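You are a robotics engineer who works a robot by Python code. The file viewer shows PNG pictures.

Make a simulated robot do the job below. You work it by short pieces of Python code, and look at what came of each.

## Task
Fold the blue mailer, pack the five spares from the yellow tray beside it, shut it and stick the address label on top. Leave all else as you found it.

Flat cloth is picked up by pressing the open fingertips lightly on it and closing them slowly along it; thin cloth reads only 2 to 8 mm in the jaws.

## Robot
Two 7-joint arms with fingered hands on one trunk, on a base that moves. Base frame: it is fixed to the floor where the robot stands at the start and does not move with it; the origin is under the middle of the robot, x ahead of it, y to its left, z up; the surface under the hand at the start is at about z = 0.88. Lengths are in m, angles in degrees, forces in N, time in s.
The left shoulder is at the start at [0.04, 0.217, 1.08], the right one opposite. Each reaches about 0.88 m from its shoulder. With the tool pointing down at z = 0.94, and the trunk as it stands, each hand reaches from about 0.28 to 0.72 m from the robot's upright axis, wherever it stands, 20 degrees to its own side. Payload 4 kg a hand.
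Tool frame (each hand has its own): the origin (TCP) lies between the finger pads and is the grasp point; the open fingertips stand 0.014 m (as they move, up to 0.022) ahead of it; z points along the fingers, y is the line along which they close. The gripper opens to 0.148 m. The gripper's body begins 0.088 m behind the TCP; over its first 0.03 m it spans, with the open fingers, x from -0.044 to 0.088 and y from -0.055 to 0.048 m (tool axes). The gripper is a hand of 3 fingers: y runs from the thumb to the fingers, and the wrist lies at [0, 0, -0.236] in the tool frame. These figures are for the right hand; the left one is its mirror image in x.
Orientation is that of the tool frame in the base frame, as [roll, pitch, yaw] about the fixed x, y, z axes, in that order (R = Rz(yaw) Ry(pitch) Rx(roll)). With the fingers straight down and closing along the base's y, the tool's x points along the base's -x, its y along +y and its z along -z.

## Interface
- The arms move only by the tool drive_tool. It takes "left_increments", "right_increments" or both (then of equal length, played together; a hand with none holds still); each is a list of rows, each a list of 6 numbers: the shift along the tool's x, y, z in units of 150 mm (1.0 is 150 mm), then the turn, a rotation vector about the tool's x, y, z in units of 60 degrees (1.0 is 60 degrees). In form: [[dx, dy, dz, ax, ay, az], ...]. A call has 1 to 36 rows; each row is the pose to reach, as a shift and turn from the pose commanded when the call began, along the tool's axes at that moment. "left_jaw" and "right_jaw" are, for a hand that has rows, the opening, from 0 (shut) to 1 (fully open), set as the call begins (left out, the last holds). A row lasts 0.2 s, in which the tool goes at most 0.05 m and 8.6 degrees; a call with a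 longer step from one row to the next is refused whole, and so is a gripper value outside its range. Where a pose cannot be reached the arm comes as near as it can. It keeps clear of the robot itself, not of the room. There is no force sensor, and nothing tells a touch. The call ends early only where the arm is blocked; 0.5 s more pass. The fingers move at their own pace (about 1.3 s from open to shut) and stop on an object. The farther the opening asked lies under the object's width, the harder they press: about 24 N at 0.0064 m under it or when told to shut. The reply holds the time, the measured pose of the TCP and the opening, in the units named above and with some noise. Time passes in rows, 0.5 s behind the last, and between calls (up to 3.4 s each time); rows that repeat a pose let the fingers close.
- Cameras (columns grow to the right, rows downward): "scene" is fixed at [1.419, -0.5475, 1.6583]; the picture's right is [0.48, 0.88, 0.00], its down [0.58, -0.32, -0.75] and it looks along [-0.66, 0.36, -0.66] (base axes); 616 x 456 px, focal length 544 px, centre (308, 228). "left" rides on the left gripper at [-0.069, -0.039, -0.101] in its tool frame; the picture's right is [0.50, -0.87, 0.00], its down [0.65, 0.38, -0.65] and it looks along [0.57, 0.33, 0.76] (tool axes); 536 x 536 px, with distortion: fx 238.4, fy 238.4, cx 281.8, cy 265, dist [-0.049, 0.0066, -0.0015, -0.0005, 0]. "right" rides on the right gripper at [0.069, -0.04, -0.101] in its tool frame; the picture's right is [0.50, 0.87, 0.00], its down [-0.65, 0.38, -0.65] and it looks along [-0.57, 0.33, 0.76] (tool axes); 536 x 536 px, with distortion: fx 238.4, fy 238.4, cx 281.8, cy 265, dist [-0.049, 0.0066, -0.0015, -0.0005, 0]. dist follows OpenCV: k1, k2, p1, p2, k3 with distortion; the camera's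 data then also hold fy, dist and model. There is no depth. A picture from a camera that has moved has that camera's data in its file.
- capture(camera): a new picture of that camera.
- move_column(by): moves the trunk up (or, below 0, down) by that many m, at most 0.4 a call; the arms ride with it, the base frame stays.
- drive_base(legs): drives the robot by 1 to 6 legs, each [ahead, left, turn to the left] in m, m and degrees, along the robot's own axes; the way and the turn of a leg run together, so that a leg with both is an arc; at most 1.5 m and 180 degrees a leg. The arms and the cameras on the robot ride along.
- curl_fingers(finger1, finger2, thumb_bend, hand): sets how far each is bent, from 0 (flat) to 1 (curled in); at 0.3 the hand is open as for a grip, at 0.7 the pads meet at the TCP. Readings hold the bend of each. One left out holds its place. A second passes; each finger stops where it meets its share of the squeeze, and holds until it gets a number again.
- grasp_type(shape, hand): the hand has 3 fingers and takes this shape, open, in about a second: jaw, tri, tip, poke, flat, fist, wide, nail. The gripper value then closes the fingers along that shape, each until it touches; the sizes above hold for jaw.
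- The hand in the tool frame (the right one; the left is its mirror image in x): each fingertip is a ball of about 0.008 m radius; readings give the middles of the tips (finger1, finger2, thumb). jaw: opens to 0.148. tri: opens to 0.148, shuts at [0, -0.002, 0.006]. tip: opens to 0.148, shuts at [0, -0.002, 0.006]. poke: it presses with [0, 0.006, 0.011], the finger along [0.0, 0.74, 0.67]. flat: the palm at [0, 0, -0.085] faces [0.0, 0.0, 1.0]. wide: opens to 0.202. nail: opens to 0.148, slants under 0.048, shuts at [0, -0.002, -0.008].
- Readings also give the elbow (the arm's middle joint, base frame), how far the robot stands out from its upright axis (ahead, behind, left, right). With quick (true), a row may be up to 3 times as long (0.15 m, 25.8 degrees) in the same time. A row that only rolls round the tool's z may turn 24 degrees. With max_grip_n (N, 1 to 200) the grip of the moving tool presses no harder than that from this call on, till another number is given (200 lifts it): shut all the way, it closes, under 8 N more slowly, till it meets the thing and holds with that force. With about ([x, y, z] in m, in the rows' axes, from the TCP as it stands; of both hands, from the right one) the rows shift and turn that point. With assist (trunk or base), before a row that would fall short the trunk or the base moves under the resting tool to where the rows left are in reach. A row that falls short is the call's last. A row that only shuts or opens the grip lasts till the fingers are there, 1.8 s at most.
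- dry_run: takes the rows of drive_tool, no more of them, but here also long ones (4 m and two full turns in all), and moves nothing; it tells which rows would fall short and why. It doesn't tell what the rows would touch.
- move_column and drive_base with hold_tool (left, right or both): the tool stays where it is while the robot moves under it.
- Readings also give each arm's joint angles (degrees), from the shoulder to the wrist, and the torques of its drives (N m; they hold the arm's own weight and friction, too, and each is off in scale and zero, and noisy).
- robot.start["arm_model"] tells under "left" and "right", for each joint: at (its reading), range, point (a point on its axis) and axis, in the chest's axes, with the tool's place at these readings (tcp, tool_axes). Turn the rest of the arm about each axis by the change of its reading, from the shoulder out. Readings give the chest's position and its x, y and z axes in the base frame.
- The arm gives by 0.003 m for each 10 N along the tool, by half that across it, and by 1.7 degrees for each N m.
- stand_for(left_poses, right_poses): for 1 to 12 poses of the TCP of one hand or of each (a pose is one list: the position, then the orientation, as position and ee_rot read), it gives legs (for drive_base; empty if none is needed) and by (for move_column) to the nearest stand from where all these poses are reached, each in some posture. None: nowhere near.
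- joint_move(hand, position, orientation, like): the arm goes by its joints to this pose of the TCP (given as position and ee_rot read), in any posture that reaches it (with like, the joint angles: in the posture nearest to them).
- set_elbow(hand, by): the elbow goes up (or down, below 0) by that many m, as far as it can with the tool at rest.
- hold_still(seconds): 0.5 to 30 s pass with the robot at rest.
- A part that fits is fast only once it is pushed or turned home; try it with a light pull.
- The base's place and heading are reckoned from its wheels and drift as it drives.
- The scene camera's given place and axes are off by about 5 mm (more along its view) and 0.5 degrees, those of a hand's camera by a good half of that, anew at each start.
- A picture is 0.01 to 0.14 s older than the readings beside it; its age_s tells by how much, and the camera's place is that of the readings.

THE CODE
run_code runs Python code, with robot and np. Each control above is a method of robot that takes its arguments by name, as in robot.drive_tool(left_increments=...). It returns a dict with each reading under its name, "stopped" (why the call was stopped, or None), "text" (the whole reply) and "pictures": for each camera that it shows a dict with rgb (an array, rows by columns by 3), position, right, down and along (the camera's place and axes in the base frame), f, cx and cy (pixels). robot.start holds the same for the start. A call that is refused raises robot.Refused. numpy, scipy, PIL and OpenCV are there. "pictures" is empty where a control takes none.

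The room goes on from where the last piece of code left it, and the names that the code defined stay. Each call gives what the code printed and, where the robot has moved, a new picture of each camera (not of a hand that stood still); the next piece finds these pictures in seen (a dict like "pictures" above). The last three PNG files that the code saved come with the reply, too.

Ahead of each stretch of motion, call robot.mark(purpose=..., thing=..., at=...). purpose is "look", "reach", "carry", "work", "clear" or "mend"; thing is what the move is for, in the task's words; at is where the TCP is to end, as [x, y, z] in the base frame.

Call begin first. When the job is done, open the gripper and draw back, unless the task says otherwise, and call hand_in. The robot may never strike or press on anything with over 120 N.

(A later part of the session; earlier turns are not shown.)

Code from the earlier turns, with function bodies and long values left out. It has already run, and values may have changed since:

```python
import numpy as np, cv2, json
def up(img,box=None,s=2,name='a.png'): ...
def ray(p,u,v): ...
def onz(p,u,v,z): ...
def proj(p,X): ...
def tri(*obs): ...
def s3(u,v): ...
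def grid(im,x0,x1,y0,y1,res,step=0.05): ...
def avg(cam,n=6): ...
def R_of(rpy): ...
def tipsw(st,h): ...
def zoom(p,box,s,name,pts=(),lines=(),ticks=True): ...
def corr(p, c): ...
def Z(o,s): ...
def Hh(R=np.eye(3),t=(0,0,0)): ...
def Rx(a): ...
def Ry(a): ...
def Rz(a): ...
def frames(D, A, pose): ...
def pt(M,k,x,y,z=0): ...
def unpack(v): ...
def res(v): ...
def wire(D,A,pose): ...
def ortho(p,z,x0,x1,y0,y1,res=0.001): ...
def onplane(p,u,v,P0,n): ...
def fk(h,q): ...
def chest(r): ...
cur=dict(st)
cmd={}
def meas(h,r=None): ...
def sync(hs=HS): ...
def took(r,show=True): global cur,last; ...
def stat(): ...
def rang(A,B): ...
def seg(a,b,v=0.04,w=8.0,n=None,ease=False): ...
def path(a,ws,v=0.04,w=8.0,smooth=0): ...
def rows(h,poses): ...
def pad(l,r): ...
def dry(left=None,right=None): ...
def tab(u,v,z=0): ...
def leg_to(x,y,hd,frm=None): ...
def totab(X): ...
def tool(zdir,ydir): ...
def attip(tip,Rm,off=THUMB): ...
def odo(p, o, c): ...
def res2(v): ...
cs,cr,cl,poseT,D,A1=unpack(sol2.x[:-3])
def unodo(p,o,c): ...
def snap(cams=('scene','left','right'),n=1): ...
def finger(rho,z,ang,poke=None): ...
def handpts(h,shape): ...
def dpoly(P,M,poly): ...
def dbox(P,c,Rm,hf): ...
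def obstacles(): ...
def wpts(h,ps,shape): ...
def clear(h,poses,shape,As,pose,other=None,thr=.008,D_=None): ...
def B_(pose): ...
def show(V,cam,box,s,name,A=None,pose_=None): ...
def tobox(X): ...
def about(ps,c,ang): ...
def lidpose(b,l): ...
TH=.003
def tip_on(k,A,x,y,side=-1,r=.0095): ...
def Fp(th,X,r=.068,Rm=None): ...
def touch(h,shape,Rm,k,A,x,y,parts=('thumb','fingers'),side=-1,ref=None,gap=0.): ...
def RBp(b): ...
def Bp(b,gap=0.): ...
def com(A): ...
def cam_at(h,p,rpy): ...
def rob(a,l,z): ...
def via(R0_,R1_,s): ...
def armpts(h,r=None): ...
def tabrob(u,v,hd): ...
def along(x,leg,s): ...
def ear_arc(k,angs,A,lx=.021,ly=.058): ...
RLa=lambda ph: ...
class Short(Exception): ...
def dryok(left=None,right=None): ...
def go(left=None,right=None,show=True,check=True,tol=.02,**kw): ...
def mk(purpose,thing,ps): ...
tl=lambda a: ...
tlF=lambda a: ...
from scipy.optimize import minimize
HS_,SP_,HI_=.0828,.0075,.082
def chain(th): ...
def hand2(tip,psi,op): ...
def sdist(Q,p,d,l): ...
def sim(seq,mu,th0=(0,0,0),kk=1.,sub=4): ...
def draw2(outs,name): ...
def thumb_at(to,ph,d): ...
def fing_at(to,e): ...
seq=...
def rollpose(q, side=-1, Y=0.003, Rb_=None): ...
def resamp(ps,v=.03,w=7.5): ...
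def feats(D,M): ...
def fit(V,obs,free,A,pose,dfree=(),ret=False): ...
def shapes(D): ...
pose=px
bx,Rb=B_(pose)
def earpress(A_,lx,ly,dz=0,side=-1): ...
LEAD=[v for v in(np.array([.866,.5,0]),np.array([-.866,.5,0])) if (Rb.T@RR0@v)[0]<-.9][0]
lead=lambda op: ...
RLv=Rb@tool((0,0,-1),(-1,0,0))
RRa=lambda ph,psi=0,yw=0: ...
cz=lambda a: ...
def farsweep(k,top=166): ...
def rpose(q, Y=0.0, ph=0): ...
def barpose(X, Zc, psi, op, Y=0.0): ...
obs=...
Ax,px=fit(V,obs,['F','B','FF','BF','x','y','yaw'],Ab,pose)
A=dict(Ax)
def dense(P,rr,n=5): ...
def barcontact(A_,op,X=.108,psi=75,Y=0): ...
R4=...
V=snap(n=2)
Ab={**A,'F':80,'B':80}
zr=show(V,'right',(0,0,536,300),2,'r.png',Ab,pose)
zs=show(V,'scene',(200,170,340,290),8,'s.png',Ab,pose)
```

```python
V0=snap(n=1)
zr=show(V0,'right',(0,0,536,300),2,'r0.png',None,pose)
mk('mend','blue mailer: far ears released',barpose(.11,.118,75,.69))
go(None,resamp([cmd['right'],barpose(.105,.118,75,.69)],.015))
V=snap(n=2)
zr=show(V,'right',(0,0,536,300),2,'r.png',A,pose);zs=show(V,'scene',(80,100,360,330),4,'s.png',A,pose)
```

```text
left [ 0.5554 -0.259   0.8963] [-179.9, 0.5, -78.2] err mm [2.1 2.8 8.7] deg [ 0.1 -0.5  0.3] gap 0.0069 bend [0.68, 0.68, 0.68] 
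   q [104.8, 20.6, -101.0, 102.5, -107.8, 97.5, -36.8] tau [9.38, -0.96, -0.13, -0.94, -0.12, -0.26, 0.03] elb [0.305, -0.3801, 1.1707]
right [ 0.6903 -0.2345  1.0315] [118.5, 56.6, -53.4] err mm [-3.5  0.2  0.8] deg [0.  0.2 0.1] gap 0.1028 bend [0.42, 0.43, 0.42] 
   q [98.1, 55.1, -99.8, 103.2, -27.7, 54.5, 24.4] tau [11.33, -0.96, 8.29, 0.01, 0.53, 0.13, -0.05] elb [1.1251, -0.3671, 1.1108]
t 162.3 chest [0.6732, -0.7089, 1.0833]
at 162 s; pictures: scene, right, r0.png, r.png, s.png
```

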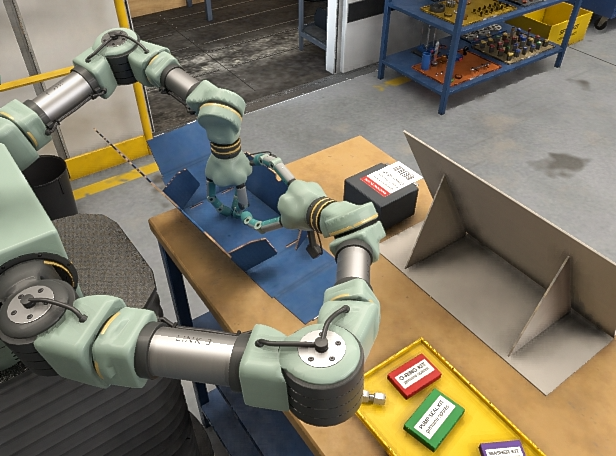

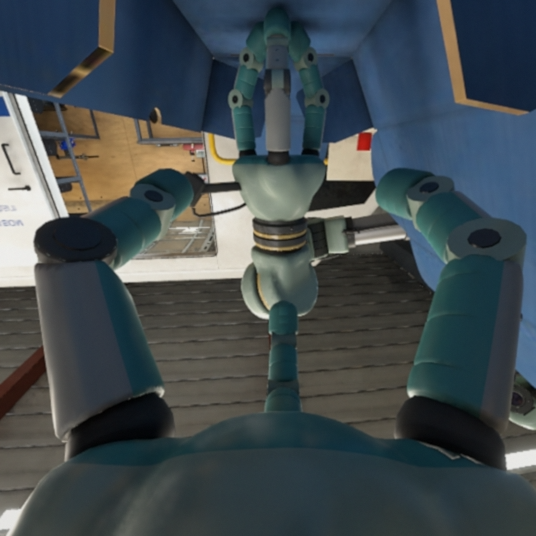

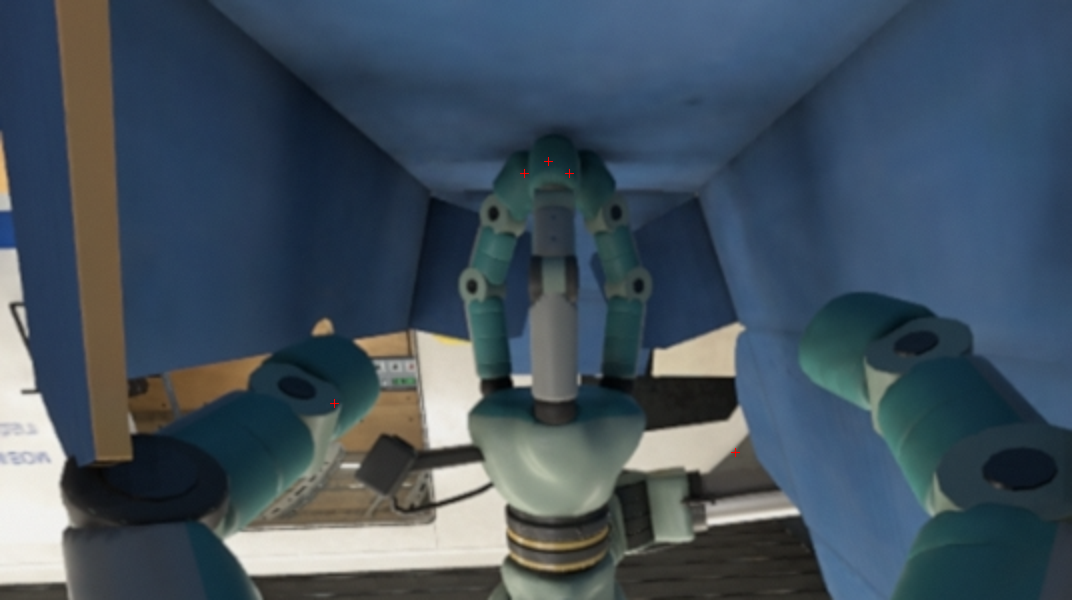

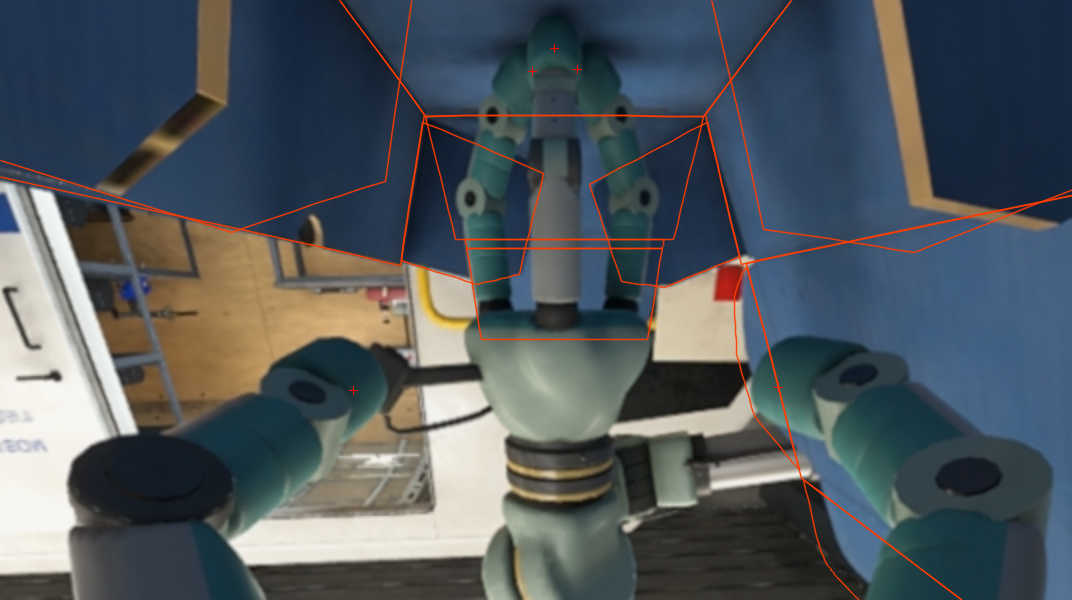

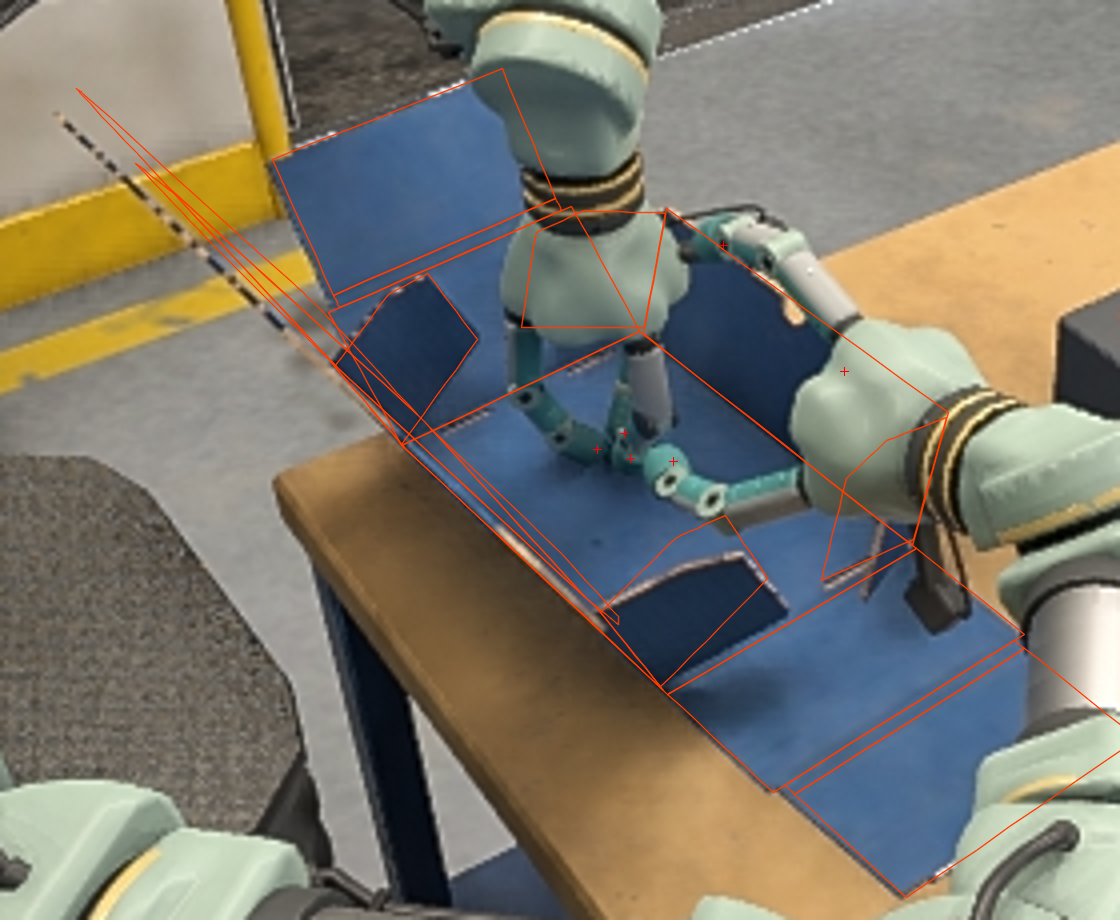

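```python
obs={'right':{'FF2m':zr(212,98),'FF3m':zr(112,190),'BF2m':zr(920,202),'BF3m':zr(1050,226)},'scene':{'BF1o':zs(789,611),'BF2m':zs(741,555),'BF3m':zs(688,567),'BF4m':zs(608,616),'FF1m':zs(866,597),'BN1':zs(476,340),'BN2':zs(425,276)}}
Ax,_=fit(V,obs,['F','B','FF','BF','BN'],{**A,'FF':55,'BF':60,'B':63},pose)
A=dict(Ax)
GAM=17
def wpose(xf,zf,psi,op,Y1,gam=GAM):
    # left hand; F2 (the -Y finger) at local (xf,zf), F1 (the +Y finger) at Y1
    rho=.008+.074*op;s,c=np.sin(np.radians(psi)),np.cos(np.radians(psi));Rm=Rb@Rz(-gam)@tool((s,0,-c),(-c,0,-s))
    t2=np.array([.866*rho,.5*rho,.006]);t1=t2*[-1,1,1];dY=(Rb.T@Rm@(t1-t2))[1];assert dY>0
    return attip(bx(-D['a']+xf,Y1-dY,zf),Rm,t2)
def loc2(ps,op):
    W=wpts('left',ps,op);f=lambda Q:np.array([[tobox(p)[0]+D['a'],tobox(p)[2]] for p in Q])
    Fg=W['fingers'][0];F2=Fg[:10] if tobox(Fg[9])[1]<tobox(Fg[19])[1] else Fg[10:]
    dens=lambda Q:np.concatenate([np.linspace(Q[i],Q[i+1],3)[:-1] for i in range(len(Q)-1)]+[Q[-1:]])
    return dens(f(W['thumb'][0])),dens(f(F2))
def sim2(HQ,mu,th0=(44,7,7),mx0=(99,22,22),sub=4,stop=92,dl=7):
    K=np.array([.0041,.0037,.0037])*57.3;th=np.radians(th0).astype(float);mx=np.radians(mx0).astype(float);out=[];anch=[];dl=np.radians(dl)
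    for a,b in zip([HQ[0]]+HQ[:-1],HQ):
      for s in np.linspace(0,1,sub+1)[1:]:
        Tq,Fq=a[0]*(1-s)+b[0]*s,a[1]*(1-s)+b[1]*s;Q=np.r_[Tq,Fq];nT=len(Tq);t0=.5*np.maximum(0,mx-np.radians(22));tp=th.copy()
        def E(x,ret=False):
            P,dd=chain(x);e=.5*np.sum(K*(x-t0)**2)+np.sum(K*dl*np.sqrt((x-tp)**2+1e-6));cs=[]
            for j,l in enumerate((HS_,SP_,HI_)):
                sd,u,w=sdist(Q,P[j],dd[j],l);pen=.0095-sd
                for sl in(slice(0,nT),slice(nT,None)):
                    i=np.argmax(pen[sl])+sl.start
                    if pen[i]>0: e+=.5*4000*pen[i]**2;cs.append((j,i,u[i],4000*pen[i],w[i]))
                for (jj,i,u0,N,_) in anch:
                    if jj==j: e+=mu*N*np.sqrt((u[i]-u0)**2+1e-8)
            e+=.5*2*max(0,x[0]-np.radians(stop))**2+.5*20*max(0,x[1]+x[2]-np.pi)**2
            return cs if ret else e
        th=minimize(E,th,method='Nelder-Mead',options=dict(xatol=2e-4,fatol=1e-8,initial_simplex=th+np.r_[np.zeros((1,3)),np.eye(3)*.02])).x
        anch=E(th,True);mx=np.maximum(mx,th)
      out.append((th.copy(),anch,Tq,Fq))
    return out
def rep(outs,tags):
    for i,t in enumerate(tags): print(i,t,*[str(np.degrees(o[i][0]).round(0))+' '+' '.join('%s%d:%.0f/%.1fN'%('T' if c[1]<19 else 'F',c[0],c[2]*1000,c[3]) for c in o[i][1]) for o in outs],sep=' | ')
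# check of the model against the first try
HQ0=[hand2(q[:2],q[2],q[3])[:2] for q in seq[:14]]
rep([[o[-1]] for o in [sim2(HQ0,m,(0,0,0),(0,0,0),stop=96) for m in(.3,.6,1.)]],['first try: seen 99,22,22'])
OW=.55
wseq=[(-.165,.052,60,.115),(-.14,.05,60,.115),(-.11,.06,60,.115),(-.08,.066,60,.115),(-.055,.068,61,.115),(-.035,.067,62,.115),(-.022,.065,62,.113),(-.016,.063,60,.103),(-.0135,.062,56,.0945),(-.0128,.061,47,.0945),(-.0128,.06,38,.0945),(-.0128,.059,29,.0945),(-.0128,.057,21,.0945),(-.0128,.055,13,.0945),(-.0128,.052,6,.0945)]
WP=[wpose(x,z,p,OW,y) for x,z,p,y in wseq];HQ=[loc2(p,OW) for p in WP]
outs=[sim2(HQ,m) for m in(.3,.6,1.)];rep(outs,[h[0][-1].round(3) for h in HQ]);draw2(outs,'a.png')
```

```text
fit {'F': (73.0, 0.6), 'B': (64.6, 0.5), 'FF': (61.8, 0.6), 'BF': (69.9, 0.7), 'BN': (76.4, 1.6)} rms 1.22 table [0.1401 0.159  0.8826]
0 | first try: seen 99,22,22 | [89. 39. 31.] F0:55/2.1N T2:52/2.5N | [89. 39. 32.] F0:55/3.6N T2:53/2.8N | [88. 39. 33.] F0:55/6.2N T2:53/3.1N
0 | [-0.118  0.115] | [44.  6.  6.]  | [44.  6.  6.]  | [44.  6.  6.] 
1 | [-0.093  0.113] | [50.  6.  6.] T2:55/0.6N | [50.  6.  6.] T2:55/0.6N | [50.  6.  6.] T2:55/0.7N
2 | [-0.063  0.123] | [63.  7.  7.] T2:46/1.0N | [63.  7.  7.] T2:46/1.1N | [63.  7.  7.] T2:47/1.2N
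3 | [-0.033  0.129] | [74. 11.  9.] T2:41/1.5N | [74. 12.  9.] T2:42/1.7N | [73. 13. 10.] T2:42/2.0N
4 | [-0.009  0.132] | [82. 15. 11.] T2:41/1.5N | [82. 15. 12.] T2:41/1.4N | [81. 17. 13.] T2:41/1.3N
5 | [0.01  0.131] | [89. 17. 14.] T2:41/1.7N | [89. 17. 14.] T2:41/1.5N | [88. 18. 15.] T2:41/1.2N
6 | [0.023 0.129] | [92. 21. 16.] T2:42/1.9N | [93. 20. 16.] T2:41/1.8N | [93. 20. 16.] T2:41/1.6N
7 | [0.031 0.126] | [93. 26. 20.] T2:42/2.2N | [93. 25. 20.] T2:42/2.0N | [94. 25. 19.] T2:42/1.9N
8 | [0.038 0.123] | [93. 31. 22.] T2:43/2.3N | [94. 30. 22.] T2:42/2.2N | [94. 30. 21.] T2:42/2.1N
9 | [0.047 0.114] | [93. 39. 28.] T2:44/2.6N | [94. 38. 27.] T2:43/2.4N | [95. 38. 27.] T2:42/2.3N
10 | [0.055 0.105] | [93. 45. 35.] T2:46/2.7N | [94. 45. 33.] T2:45/2.5N | [95. 45. 32.] T2:43/2.3N
11 | [0.061 0.094] | [93. 51. 41.] T2:50/2.7N | [94. 52. 39.] T2:48/2.6N | [96. 52. 38.] T2:45/2.4N
12 | [0.065 0.083] | [91. 57. 47.] T2:56/2.6N | [94. 57. 45.] T2:52/2.6N | [95. 58. 44.] T2:49/2.5N
13 | [0.068 0.071] | [89. 62. 53.] F0:55/0.8N T2:62/2.5N | [93. 62. 51.] T2:58/2.5N | [95. 63. 49.] T2:54/2.4N
14 | [0.069 0.06 ] | [89. 66. 58.] F0:52/1.3N T2:67/2.5N | [91. 67. 56.] T2:65/2.4N | [94. 67. 54.] T2:61/2.3N
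at 162 s; pictures: a.png
```

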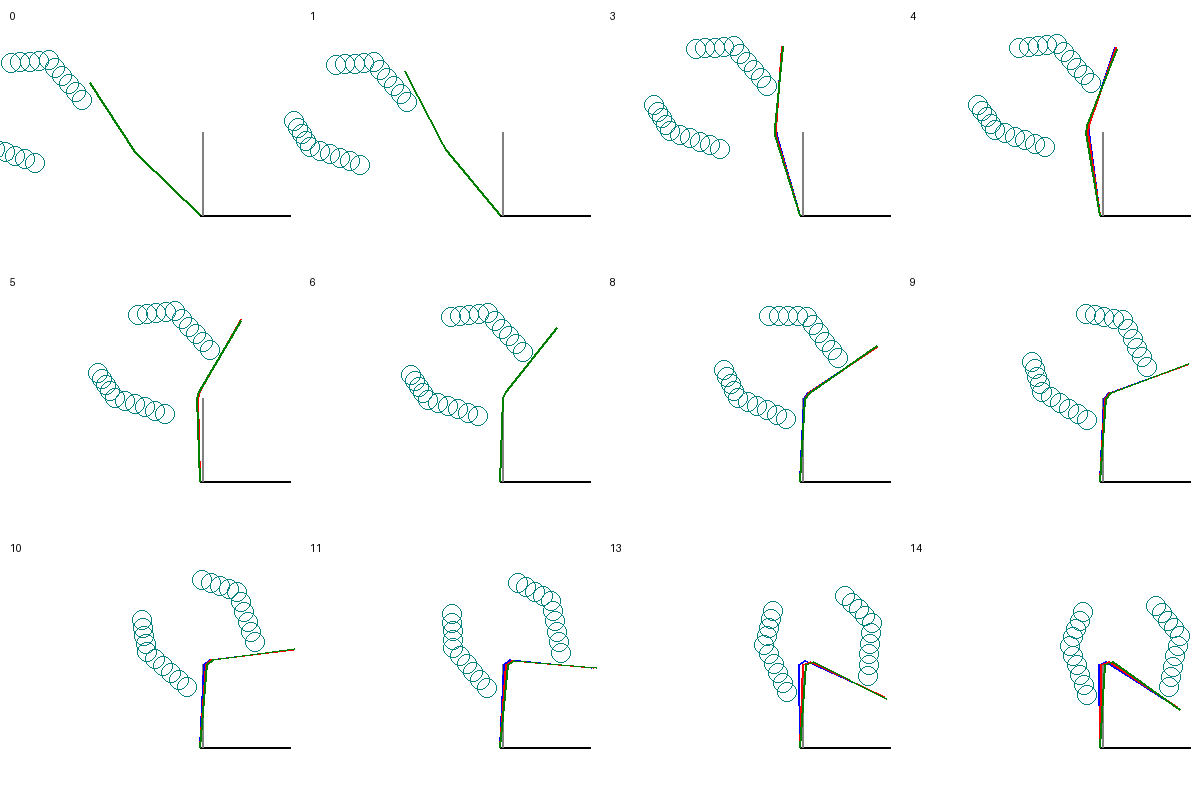

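```python
def earpinch(A_,lx=.0105,ly=.060,off=-.003,back=0.,tilt=12,dz=0):
    M=frames(D,A_,pose)['BF'];ex,ey,ez=M[:3,0],M[:3,1],M[:3,2]
    z=-np.cos(np.radians(tilt))*ex-np.sin(np.radians(tilt))*ey
    Rm=np.stack([ez,np.cross(z,ez),z],1)@np.stack([LEAD/np.linalg.norm(LEAD),np.cross([0,0,1],LEAD/np.linalg.norm(LEAD)),[0,0,1]],1).T
    p=(M@[lx,ly,-TH/2+off,1])[:3]-z*(.006+back)+[0,0,dz];return p,Rm
PS=earpinch(A,off=-.006)
R5=resamp([cmd['right'],(bx(.125,-.015,.15),via(cmd['right'][1],PS[1],.5)),(earpinch(A,off=-.0085,back=.085)[0],PS[1]),earpinch(A,off=-.0085,back=.04)+(.025,),PS+(.015,)],.035,8)
print(len(R5),[tobox(p[0]).round(3) for p in R5[-6:]],rang(cmd['right'][1],PS[1]))
L5=resamp([cmd['left'],(bx(-.04,.003,.04),RLv,.025),(bx(-.05,.01,.13),RLv),(bx(-.10,.025,.185),Rb@Rz(-4)@tool((.1,0,-1),(-1,0,0))),wpose(-.16,.15,22,OW,.105,10),wpose(-.185,.085,48,OW,.115,15),WP[0]],.04,8)
print(len(L5))
clear('right',R5,.35,A,pose,other=('left',L5,.3));clear('left',L5[1:],OW,A,pose)
car=[{**A,'B':b,'BF':t} for b,t in zip(np.linspace(A['B'],90.5,8),np.linspace(A['BF'],115,8))]
R6=[earpinch(a) for a in car[1:]]
print('carry',max(rang(a[1],b[1]) for a,b in zip(R6[:-1],R6[1:])),tobox(R6[-1][0]));clear('right',R6,.065,car[1:],pose,thr=.012)
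for i,o in enumerate(outs[1]):
    a={**car[-1],'oN':min(90,np.degrees(o[0][0])),'sN':np.degrees(o[0][1]),'iN':np.degrees(o[0][2]),'BN':90,'FN':np.clip(np.degrees(o[0][0]),73,90),'F':73 if i<7 else 80 if i==7 else 88}
    print(i,tobox(WP[i][0]+WP[i][1]@[0,-.0487,.006]).round(3));clear('left',[WP[i]],OW,a,pose,other=('right',R6[-1],.065),thr=.005)
print(dryok(L5+WP,R5+R6)[1][:200])
```

```text
14 [array([ 0.154, -0.056,  0.122]), array([ 0.155, -0.055,  0.105]), array([ 0.154, -0.049,  0.082]), array([ 0.152, -0.045,  0.066]), array([ 0.15 , -0.041,  0.052]), array([ 0.148, -0.037,  0.038])] 71.83060001128568
15
   right ('fingers', 'dF') min 7.2 mm at 10 rows 10 - 10
   left ('thumb', 'iN') min 3.0 mm at 13 rows 12 - 13
carry 7.4254663226644695 [ 0.0983 -0.0225  0.0159]
   right ('thumb', 'BF') min -1.6 mm at 5 rows 0 - 6
   right ('fingers', 'BF') min -1.6 mm at 0 rows 0 - 6
   right ('thumb', 'FF') min 11.3 mm at 2 rows 2 - 2
   right ('thumb', 'base') min -1.9 mm at 6 rows 3 - 6
   right ('thumb', 'oF') min 8.9 mm at 4 rows 3 - 5
   right ('fingers', 'base') min 0.6 mm at 6 rows 3 - 6
   right ('thumb', 'table') min 0.7 mm at 6 rows 4 - 6
   right ('fingers', 'oF') min 8.3 mm at 5 rows 4 - 6
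   right ('fingers', 'table') min 3.2 mm at 6 rows 4 - 6
0 [-0.241  0.064  0.115]
   left ('thumb', 'iN') min 2.8 mm at 0 rows 0 - 0
1 [-0.216  0.064  0.113]
   left ('thumb', 'iN') min -0.1 mm at 0 rows 0 - 0
2 [-0.186  0.064  0.123]
   left ('thumb', 'iN') min -0.3 mm at 0 rows 0 - 0
3 [-0.156  0.064  0.129]
   left ('thumb', 'iN') min -0.4 mm at 0 rows 0 - 0
4 [-0.132  0.064  0.132]
   left ('thumb', 'iN') min -0.3 mm at 0 rows 0 - 0
5 [-0.113  0.065  0.131]
   left ('thumb', 'iN') min -0.4 mm at 0 rows 0 - 0
6 [-0.1    0.063  0.129]
   left ('thumb', 'iN') min -5.6 mm at 0 rows 0 - 0
   left ('fingers', 'F') min 0.1 mm at 0 rows 0 - 0
   left ('fingers', 'FN') min 3.0 mm at 0 rows 0 - 0
7 [-0.092  0.052  0.126]
   left ('thumb', 'iN') min -6.8 mm at 0 rows 0 - 0
   left ('fingers', 'F') min -0.8 mm at 0 rows 0 - 0
   left ('fingers', 'FN') min 3.3 mm at 0 rows 0 - 0
   left ('fingers', 'oN') min 3.5 mm at 0 rows 0 - 0
8 [-0.086  0.042  0.123]
   left ('thumb', 'iN') min -7.1 mm at 0 rows 0 - 0
   left ('fingers', 'F') min -0.2 mm at 0 rows 0 - 0
   left ('fingers', 'FN') min 4.4 mm at 0 rows 0 - 0
   left ('fingers', 'oN') min 1.0 mm at 0 rows 0 - 0
9 [-0.076  0.04   0.114]
   left ('thumb', 'iN') min -6.8 mm at 0 rows 0 - 0
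   left ('fingers', 'F') min -0.1 mm at 0 rows 0 - 0
   left ('fingers', 'FN') min 3.7 mm at 0 rows 0 - 0
   left ('fingers', 'oN') min 0.3 mm at 0 rows 0 - 0
10 [-0.069  0.037  0.105]
   left ('thumb', 'iN') min -5.8 mm at 0 rows 0 - 0
   left ('fingers', 'F') min -0.1 mm at 0 rows 0 - 0
   left ('fingers', 'FN') min 3.7 mm at 0 rows 0 - 0
   left ('fingers', 'oN') min 0.3 mm at 0 rows 0 - 0
11 [-0.063  0.035  0.094]
   left ('thumb', 'iN') min -4.7 mm at 0 rows 0 - 0
   left ('fingers', 'F') min -0.1 mm at 0 rows 0 - 0
   left ('fingers', 'FN') min 3.7 mm at 0 rows 0 - 0
   left ('fingers', 'oN') min 0.3 mm at 0 rows 0 - 0
12 [-0.059  0.034  0.083]
   left ('thumb', 'iN') min -3.3 mm at 0 rows 0 - 0
   left ('fingers', 'F') min -0.0 mm at 0 rows 0 - 0
   left ('fingers', 'FN') min 3.7 mm at 0 rows 0 - 0
   left ('fingers', 'oN') min 0.3 mm at 0 rows 0 - 0
13 [-0.056  0.033  0.071]
   left ('thumb', 'iN') min -2.1 mm at 0 rows 0 - 0
   left ('fingers', 'F') min 0.1 mm at 0 rows 0 - 0
   left ('fingers', 'FN') min 3.7 mm at 0 rows 0 - 0
   left ('fingers', 'oN') min 0.3 mm at 0 rows 0 - 0
14 [-0.054  0.033  0.06 ]
   left ('thumb', 'iN') min -1.1 mm at 0 rows 0 - 0
   left ('fingers', 'F') min 0.2 mm at 0 rows 0 - 0
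   left ('fingers', 'FN') min 3.7 mm at 0 rows 0 - 0
   left ('fingers', 'oN') min 0.3 mm at 0 rows 0 - 0
every row is in reach
left fingertips at the last pose, as now bent (base frame): [[0.478, -0.221, 0.936], [0.477, -0.241, 0.937], [0.496, -0.231, 0.938]]
right fingertips at the last pose, as now ben
at 162 s; pictures: scene
```

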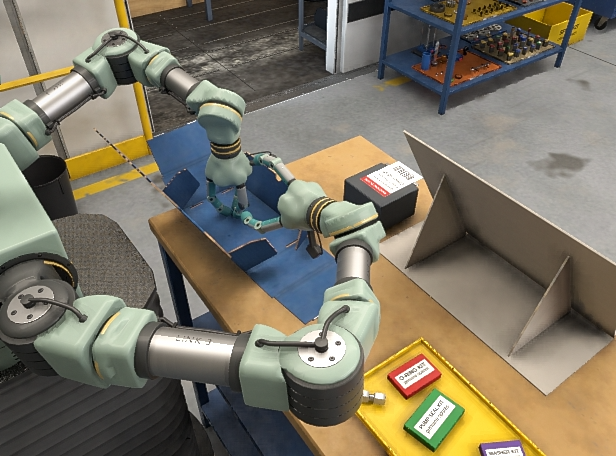

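```python
L5=resamp([cmd['left'],(bx(-.04,.003,.04),RLv,.025),(bx(-.05,.01,.13),RLv),(bx(-.10,.025,.188),Rb@Rz(-4)@tool((.1,0,-1),(-1,0,0))),wpose(-.175,.155,22,OW,.105,10),wpose(-.20,.088,48,OW,.115,15),wpose(-.172,.052,60,OW,.115)],.04,8)
clear('left',L5[1:],OW,A,pose)
mk('reach','blue mailer: far back ear and near side wall',R5[-1])
go(L5,R5,left_jaw=OW,right_jaw=.35)
V=snap(n=2)
zr=show(V,'right',(0,0,536,536),2,'r.png',A,pose);zl=show(V,'left',(0,0,536,536),2,'l.png',A,pose);zs=show(V,'scene',(80,100,360,330),4,'s.png',A,pose)
```

```text
left [ 0.3083 -0.2396  0.9595] [-120.0, 0.1, -95.4] err mm [0.9 3.8 0.8] deg [0.  0.4 0.3] gap 0.0812 bend [0.48, 0.48, 0.48] 
   q [92.3, 52.4, -95.7, 58.8, -66.7, 117.1, -135.5] tau [16.47, 0.67, 5.86, -0.75, 0.68, 0.31, 0.1] elb [0.1505, -0.5002, 1.0912]
right [ 0.7417 -0.2633  0.9221] [-173.6, 13.1, -36.0] err mm [-4.  -1.5  1.1] deg [ 0.1  0.2 -0.3] gap 0.0513 bend [0.56, 0.56, 0.56] 
   q [129.2, 33.2, -126.4, 128.0, -103.2, 65.2, 115.1] tau [11.02, -1.1, 5.55, -1.3, -0.03, -0.19, -0.04] elb [1.0179, -0.3582, 1.2764]
t 166.7 chest [0.6718, -0.7062, 1.0858]
at 167 s; pictures: scene, right, left, r.png, l.png, s.png
```

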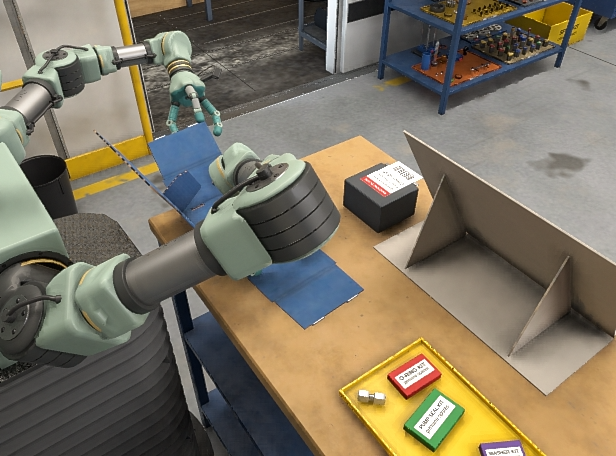

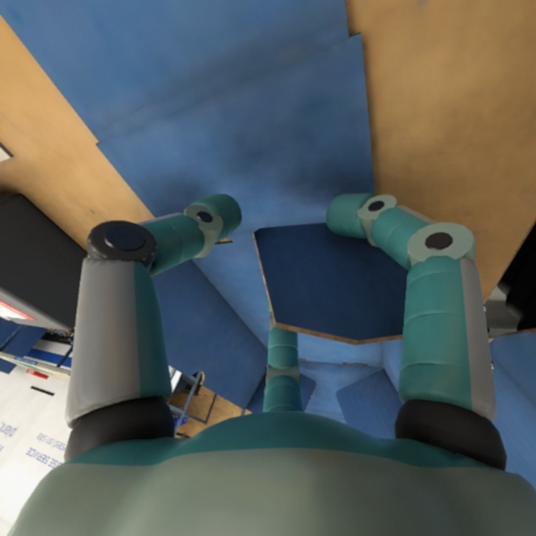

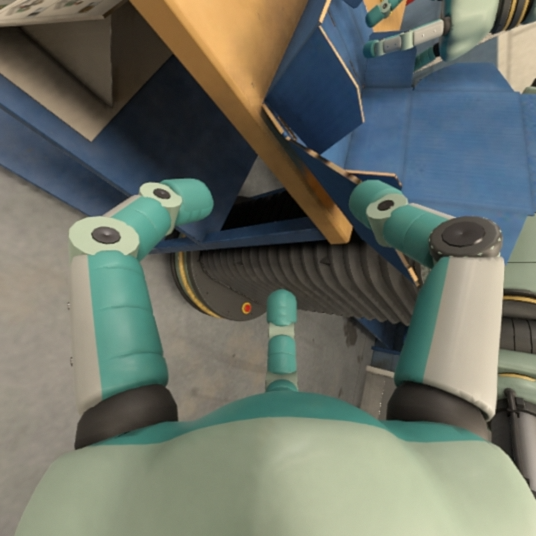

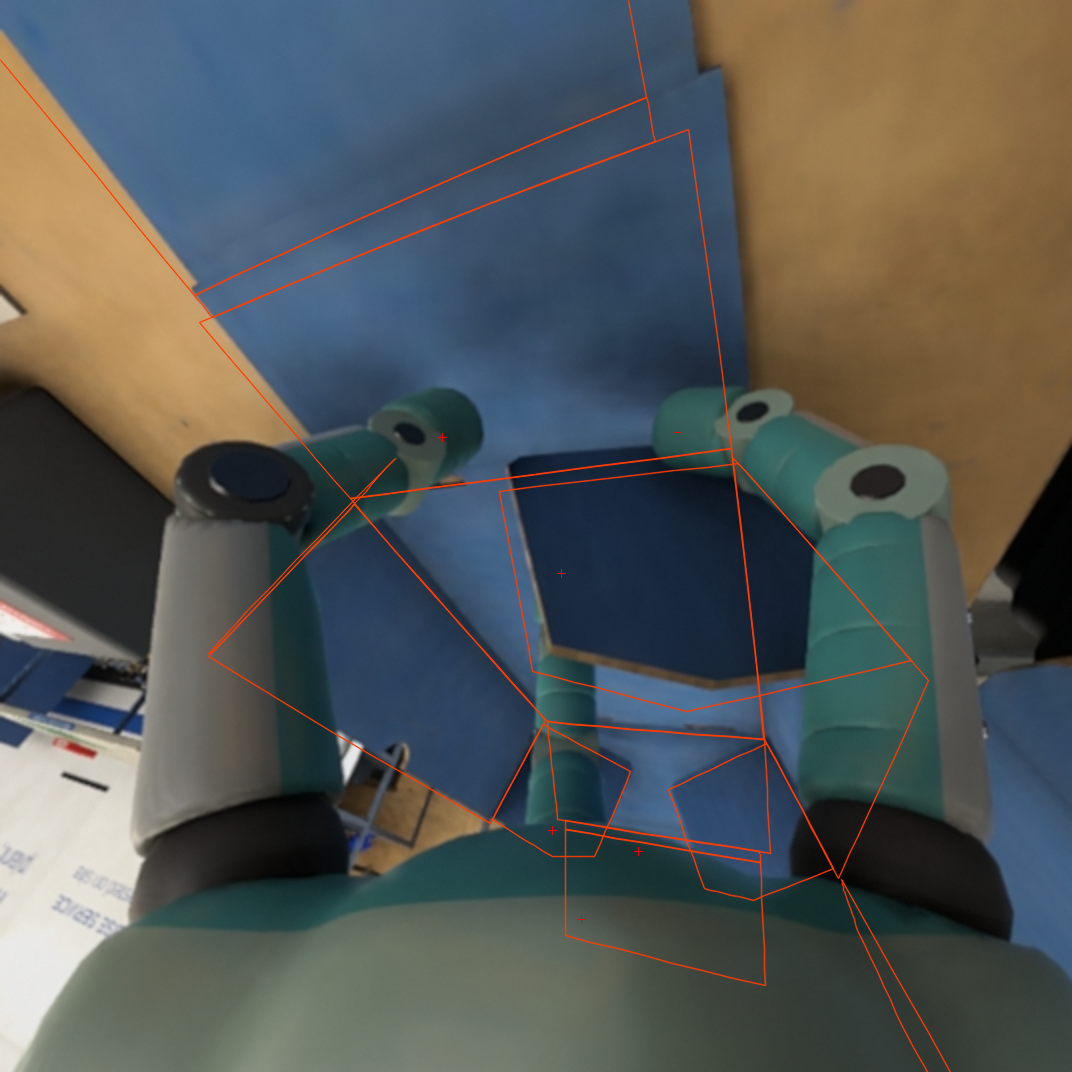

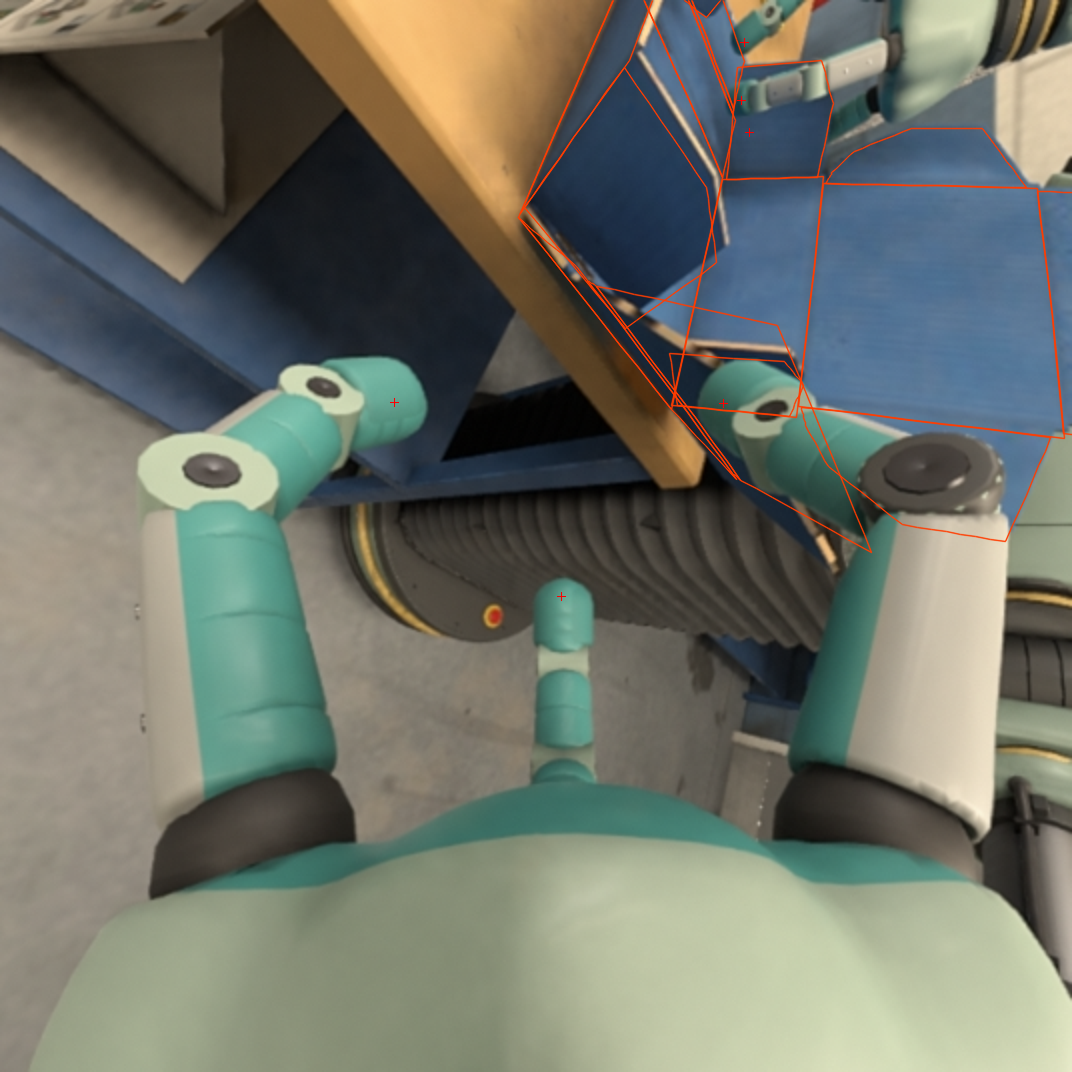

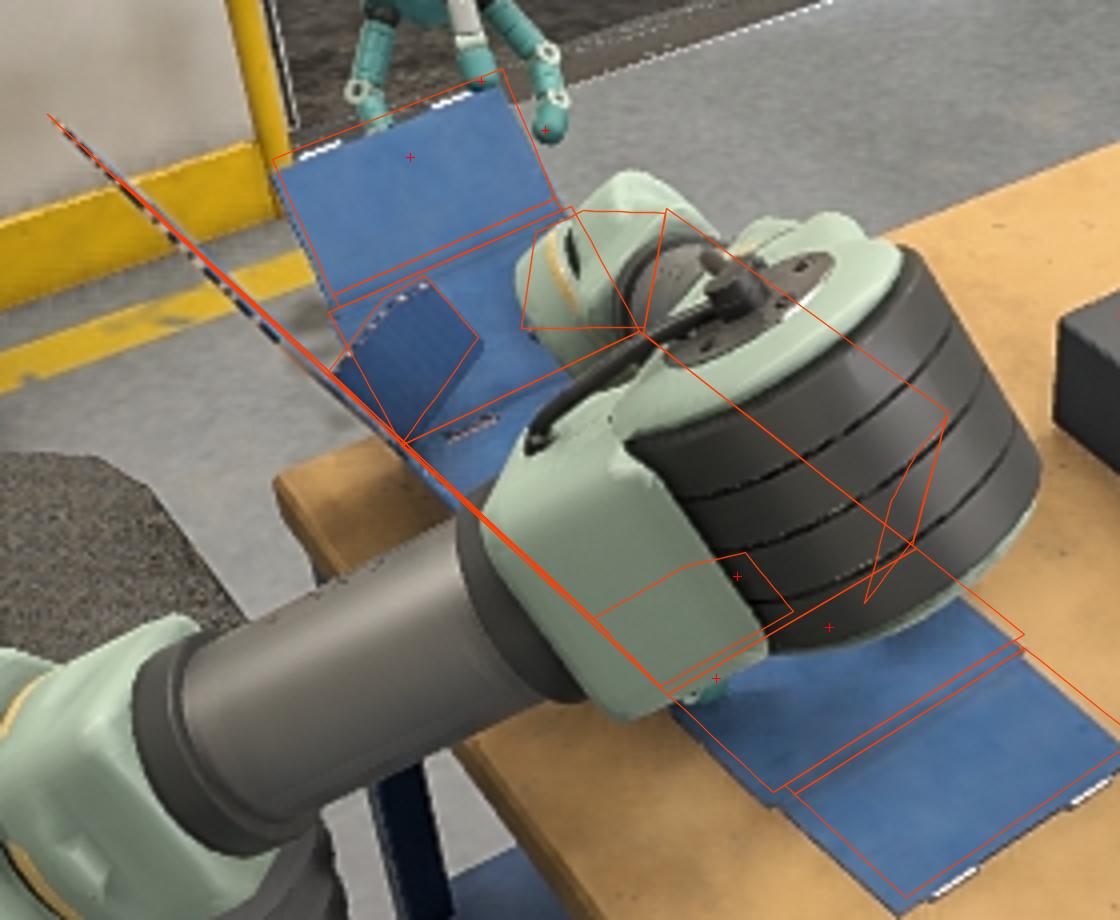

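```python
obs={'right':{'oF2':zr(720,66),'oF3':zr(192,287),'BF1m':zr(507,465),'BF2m':zr(549,652),'BF3m':zr(714,684)},
 'scene':{'iF2':zs(897,912),'oF2':zs(775,807),'iN3':zs(272,175),'iN2':zs(497,85),'slNR':zs(472,427),'BN1':zs(482,344),'BN2':zs(427,281)},
 'left':{'FN4m':zl(640,54),'FN3m':zl(718,180),'FN2m':zl(726,243),'BN2m':zl(790,350)}}
Ax,px=fit(V,obs,['F','B','FN','BF','BN','oN','iN','x','y','yaw'],A,pose)
print(tobox(px[:3]))
show(V,'right',(0,0,536,536),2,'r.png',Ax,px);show(V,'left',(200,0,536,336),3,'l.png',Ax,px)
Mi=np.linalg.inv(frames(D,Ax,px)['BF']);print([(Mi@[*p,1])[:3].round(4) for p in tipsw(cur,'right')])
```

```text
fit {'F': (75.7, 1.3), 'B': (64.1, 0.8), 'FN': (83.0, 2.6), 'BF': (70.6, 1.1), 'BN': (77.0, 1.5), 'oN': (38.6, 8.8), 'iN': (2.4, 21.4), 'x': (0.6021, 0.0007), 'y': (-0.258, 0.0007), 'yaw': (11.1, 0.2)} rms 0.97 table [0.149  0.1563 0.8826]
[ 0.0086 -0.0035  0.    ]
[array([ 0.0146,  0.0319, -0.0125]), array([0.0086, 0.0598, 0.0379]), array([ 0.0027,  0.0897, -0.0108])]
at 167 s; pictures: r.png, l.png
```

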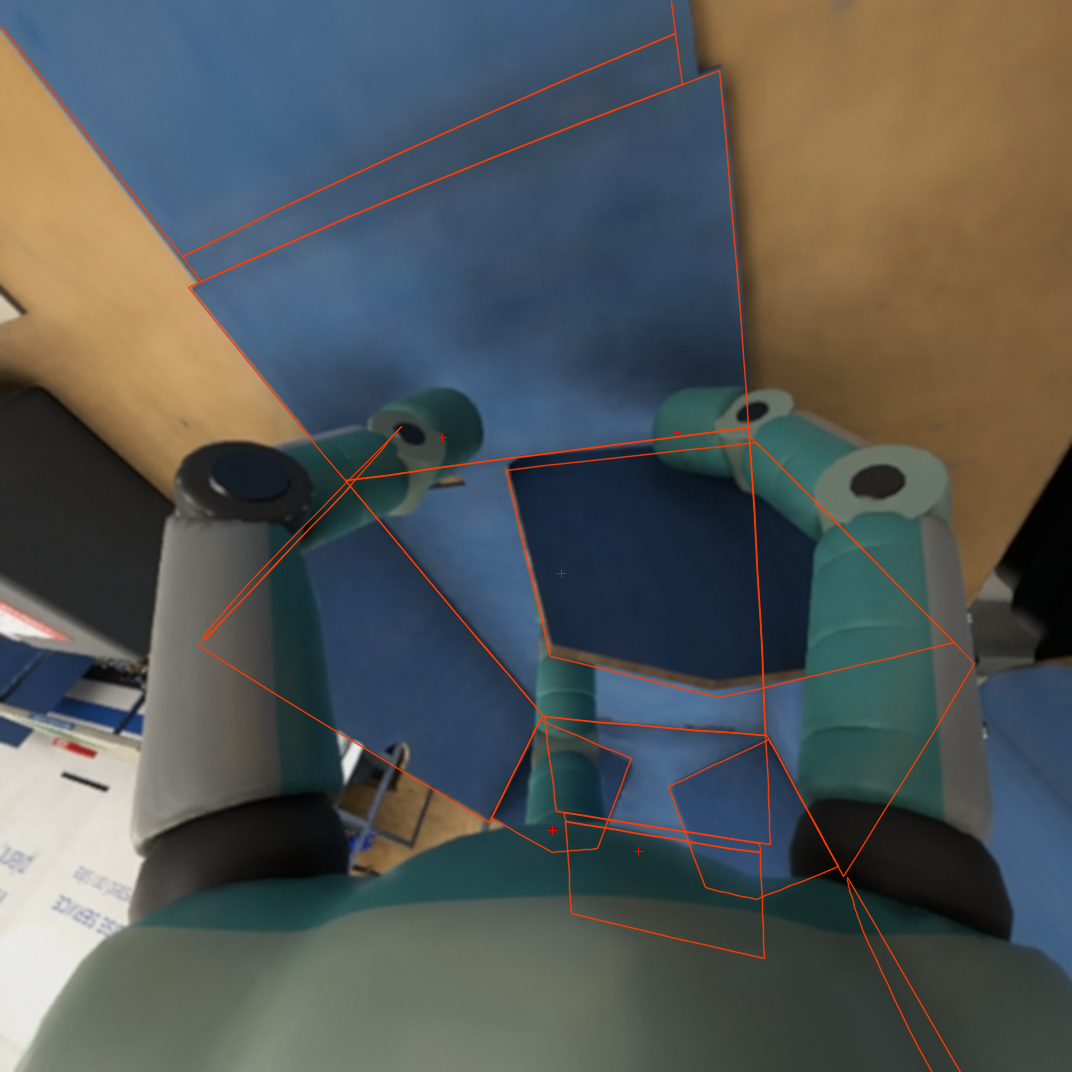

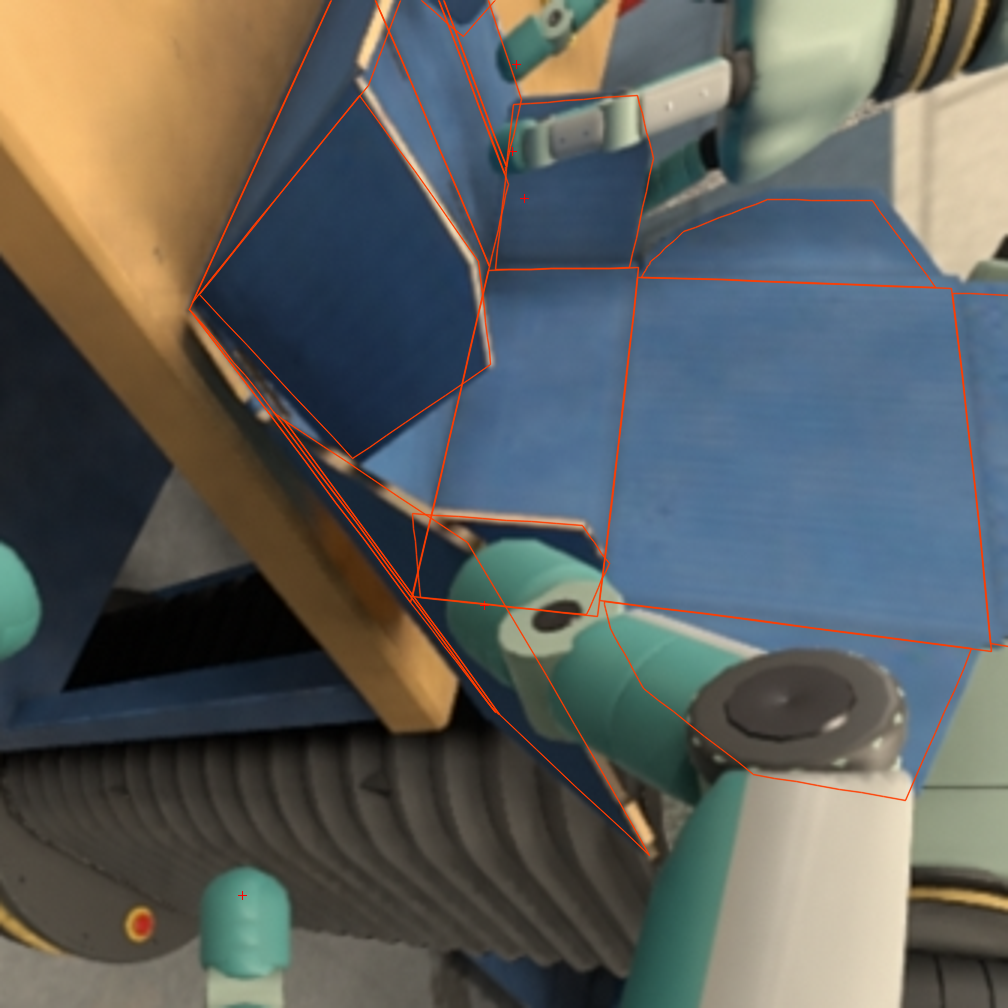

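```python
A=dict(Ax);pose=px;bx,Rb=B_(pose)
eR=meas('right')[0]-cmd['right'][0];eL=meas('left')[0]-cmd['left'][0];print(eR,eL)
sub=lambda ps,e:(ps[0]-e,ps[1])
A1={**A,'BF':77}
R5=[sub(earpinch(A1,lx=.0112),eR)]
R5=resamp([cmd['right'],R5[0]],.003,2.5)
wseq=[(-.165,.05,60,.115),(-.14,.052,60,.115),(-.11,.061,60,.115),(-.08,.067,60,.115),(-.055,.069,61,.115),(-.035,.068,62,.115),(-.022,.066,62,.113),(-.016,.064,60,.103),(-.0135,.062,56,.0945),(-.0128,.061,47,.0945),(-.0128,.06,38,.0945),(-.0128,.059,29,.0945),(-.0128,.057,21,.0945),(-.0128,.055,13,.0945),(-.0128,.052,6,.0945)]
WP=[sub(wpose(x,z,p,OW,y),eL*.7) for x,z,p,y in wseq]
L6=resamp([cmd['left'],WP[0],WP[1]],.012)
print(len(R5),len(L6))
mk('reach','blue mailer: far back ear',R5[-1])
go(L6,R5,right_jaw=0.)
V=snap(n=1)
Mi=np.linalg.inv(frames(D,A1,pose)['BF']);print([(Mi@[*p,1])[:3].round(4) for p in tipsw(cur,'right')])
zr=show(V,'right',(0,0,536,536),2,'r.png',A1,pose);zl=show(V,'left',(200,0,536,336),3,'l.png',A1,pose)
```

```text
[-0.004  -0.0015  0.0011] [0.0009 0.0038 0.0008]
3 4
left [ 0.3484 -0.2339  0.9589] [-119.9, 0.0, -95.8] err mm [0.8 2.6 0.8] deg [ 0.1 -0.1 -0. ] gap 0.0822 bend [0.48, 0.48, 0.48] 
   q [90.8, 51.6, -92.8, 65.6, -63.6, 108.8, -126.8] tau [16.49, 1.68, 6.0, -0.4, 0.63, 0.26, -0.01] elb [0.1519, -0.4974, 1.0876]
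right [ 0.7448 -0.2645  0.9222] [-171.1, 11.4, -30.3] err mm [-3.8 -0.7 -0.3] deg [ 0.1  0.1 -0.1] gap 0.0178 bend [0.64, 0.64, 0.66] 
   q [130.3, 32.4, -127.1, 128.7, -103.5, 66.0, 110.2] tau [10.78, -2.1, 6.05, -1.92, -0.01, -0.22, -0.06] elb [1.0151, -0.3587, 1.279]
t 168.1 chest [0.6718, -0.7062, 1.0858]
[array([ 0.0134,  0.0438, -0.0153]), array([0.0099, 0.0594, 0.014 ]), array([ 0.0063,  0.0726, -0.0129])]
at 169 s; pictures: scene, right, left, r.png, l.png
```

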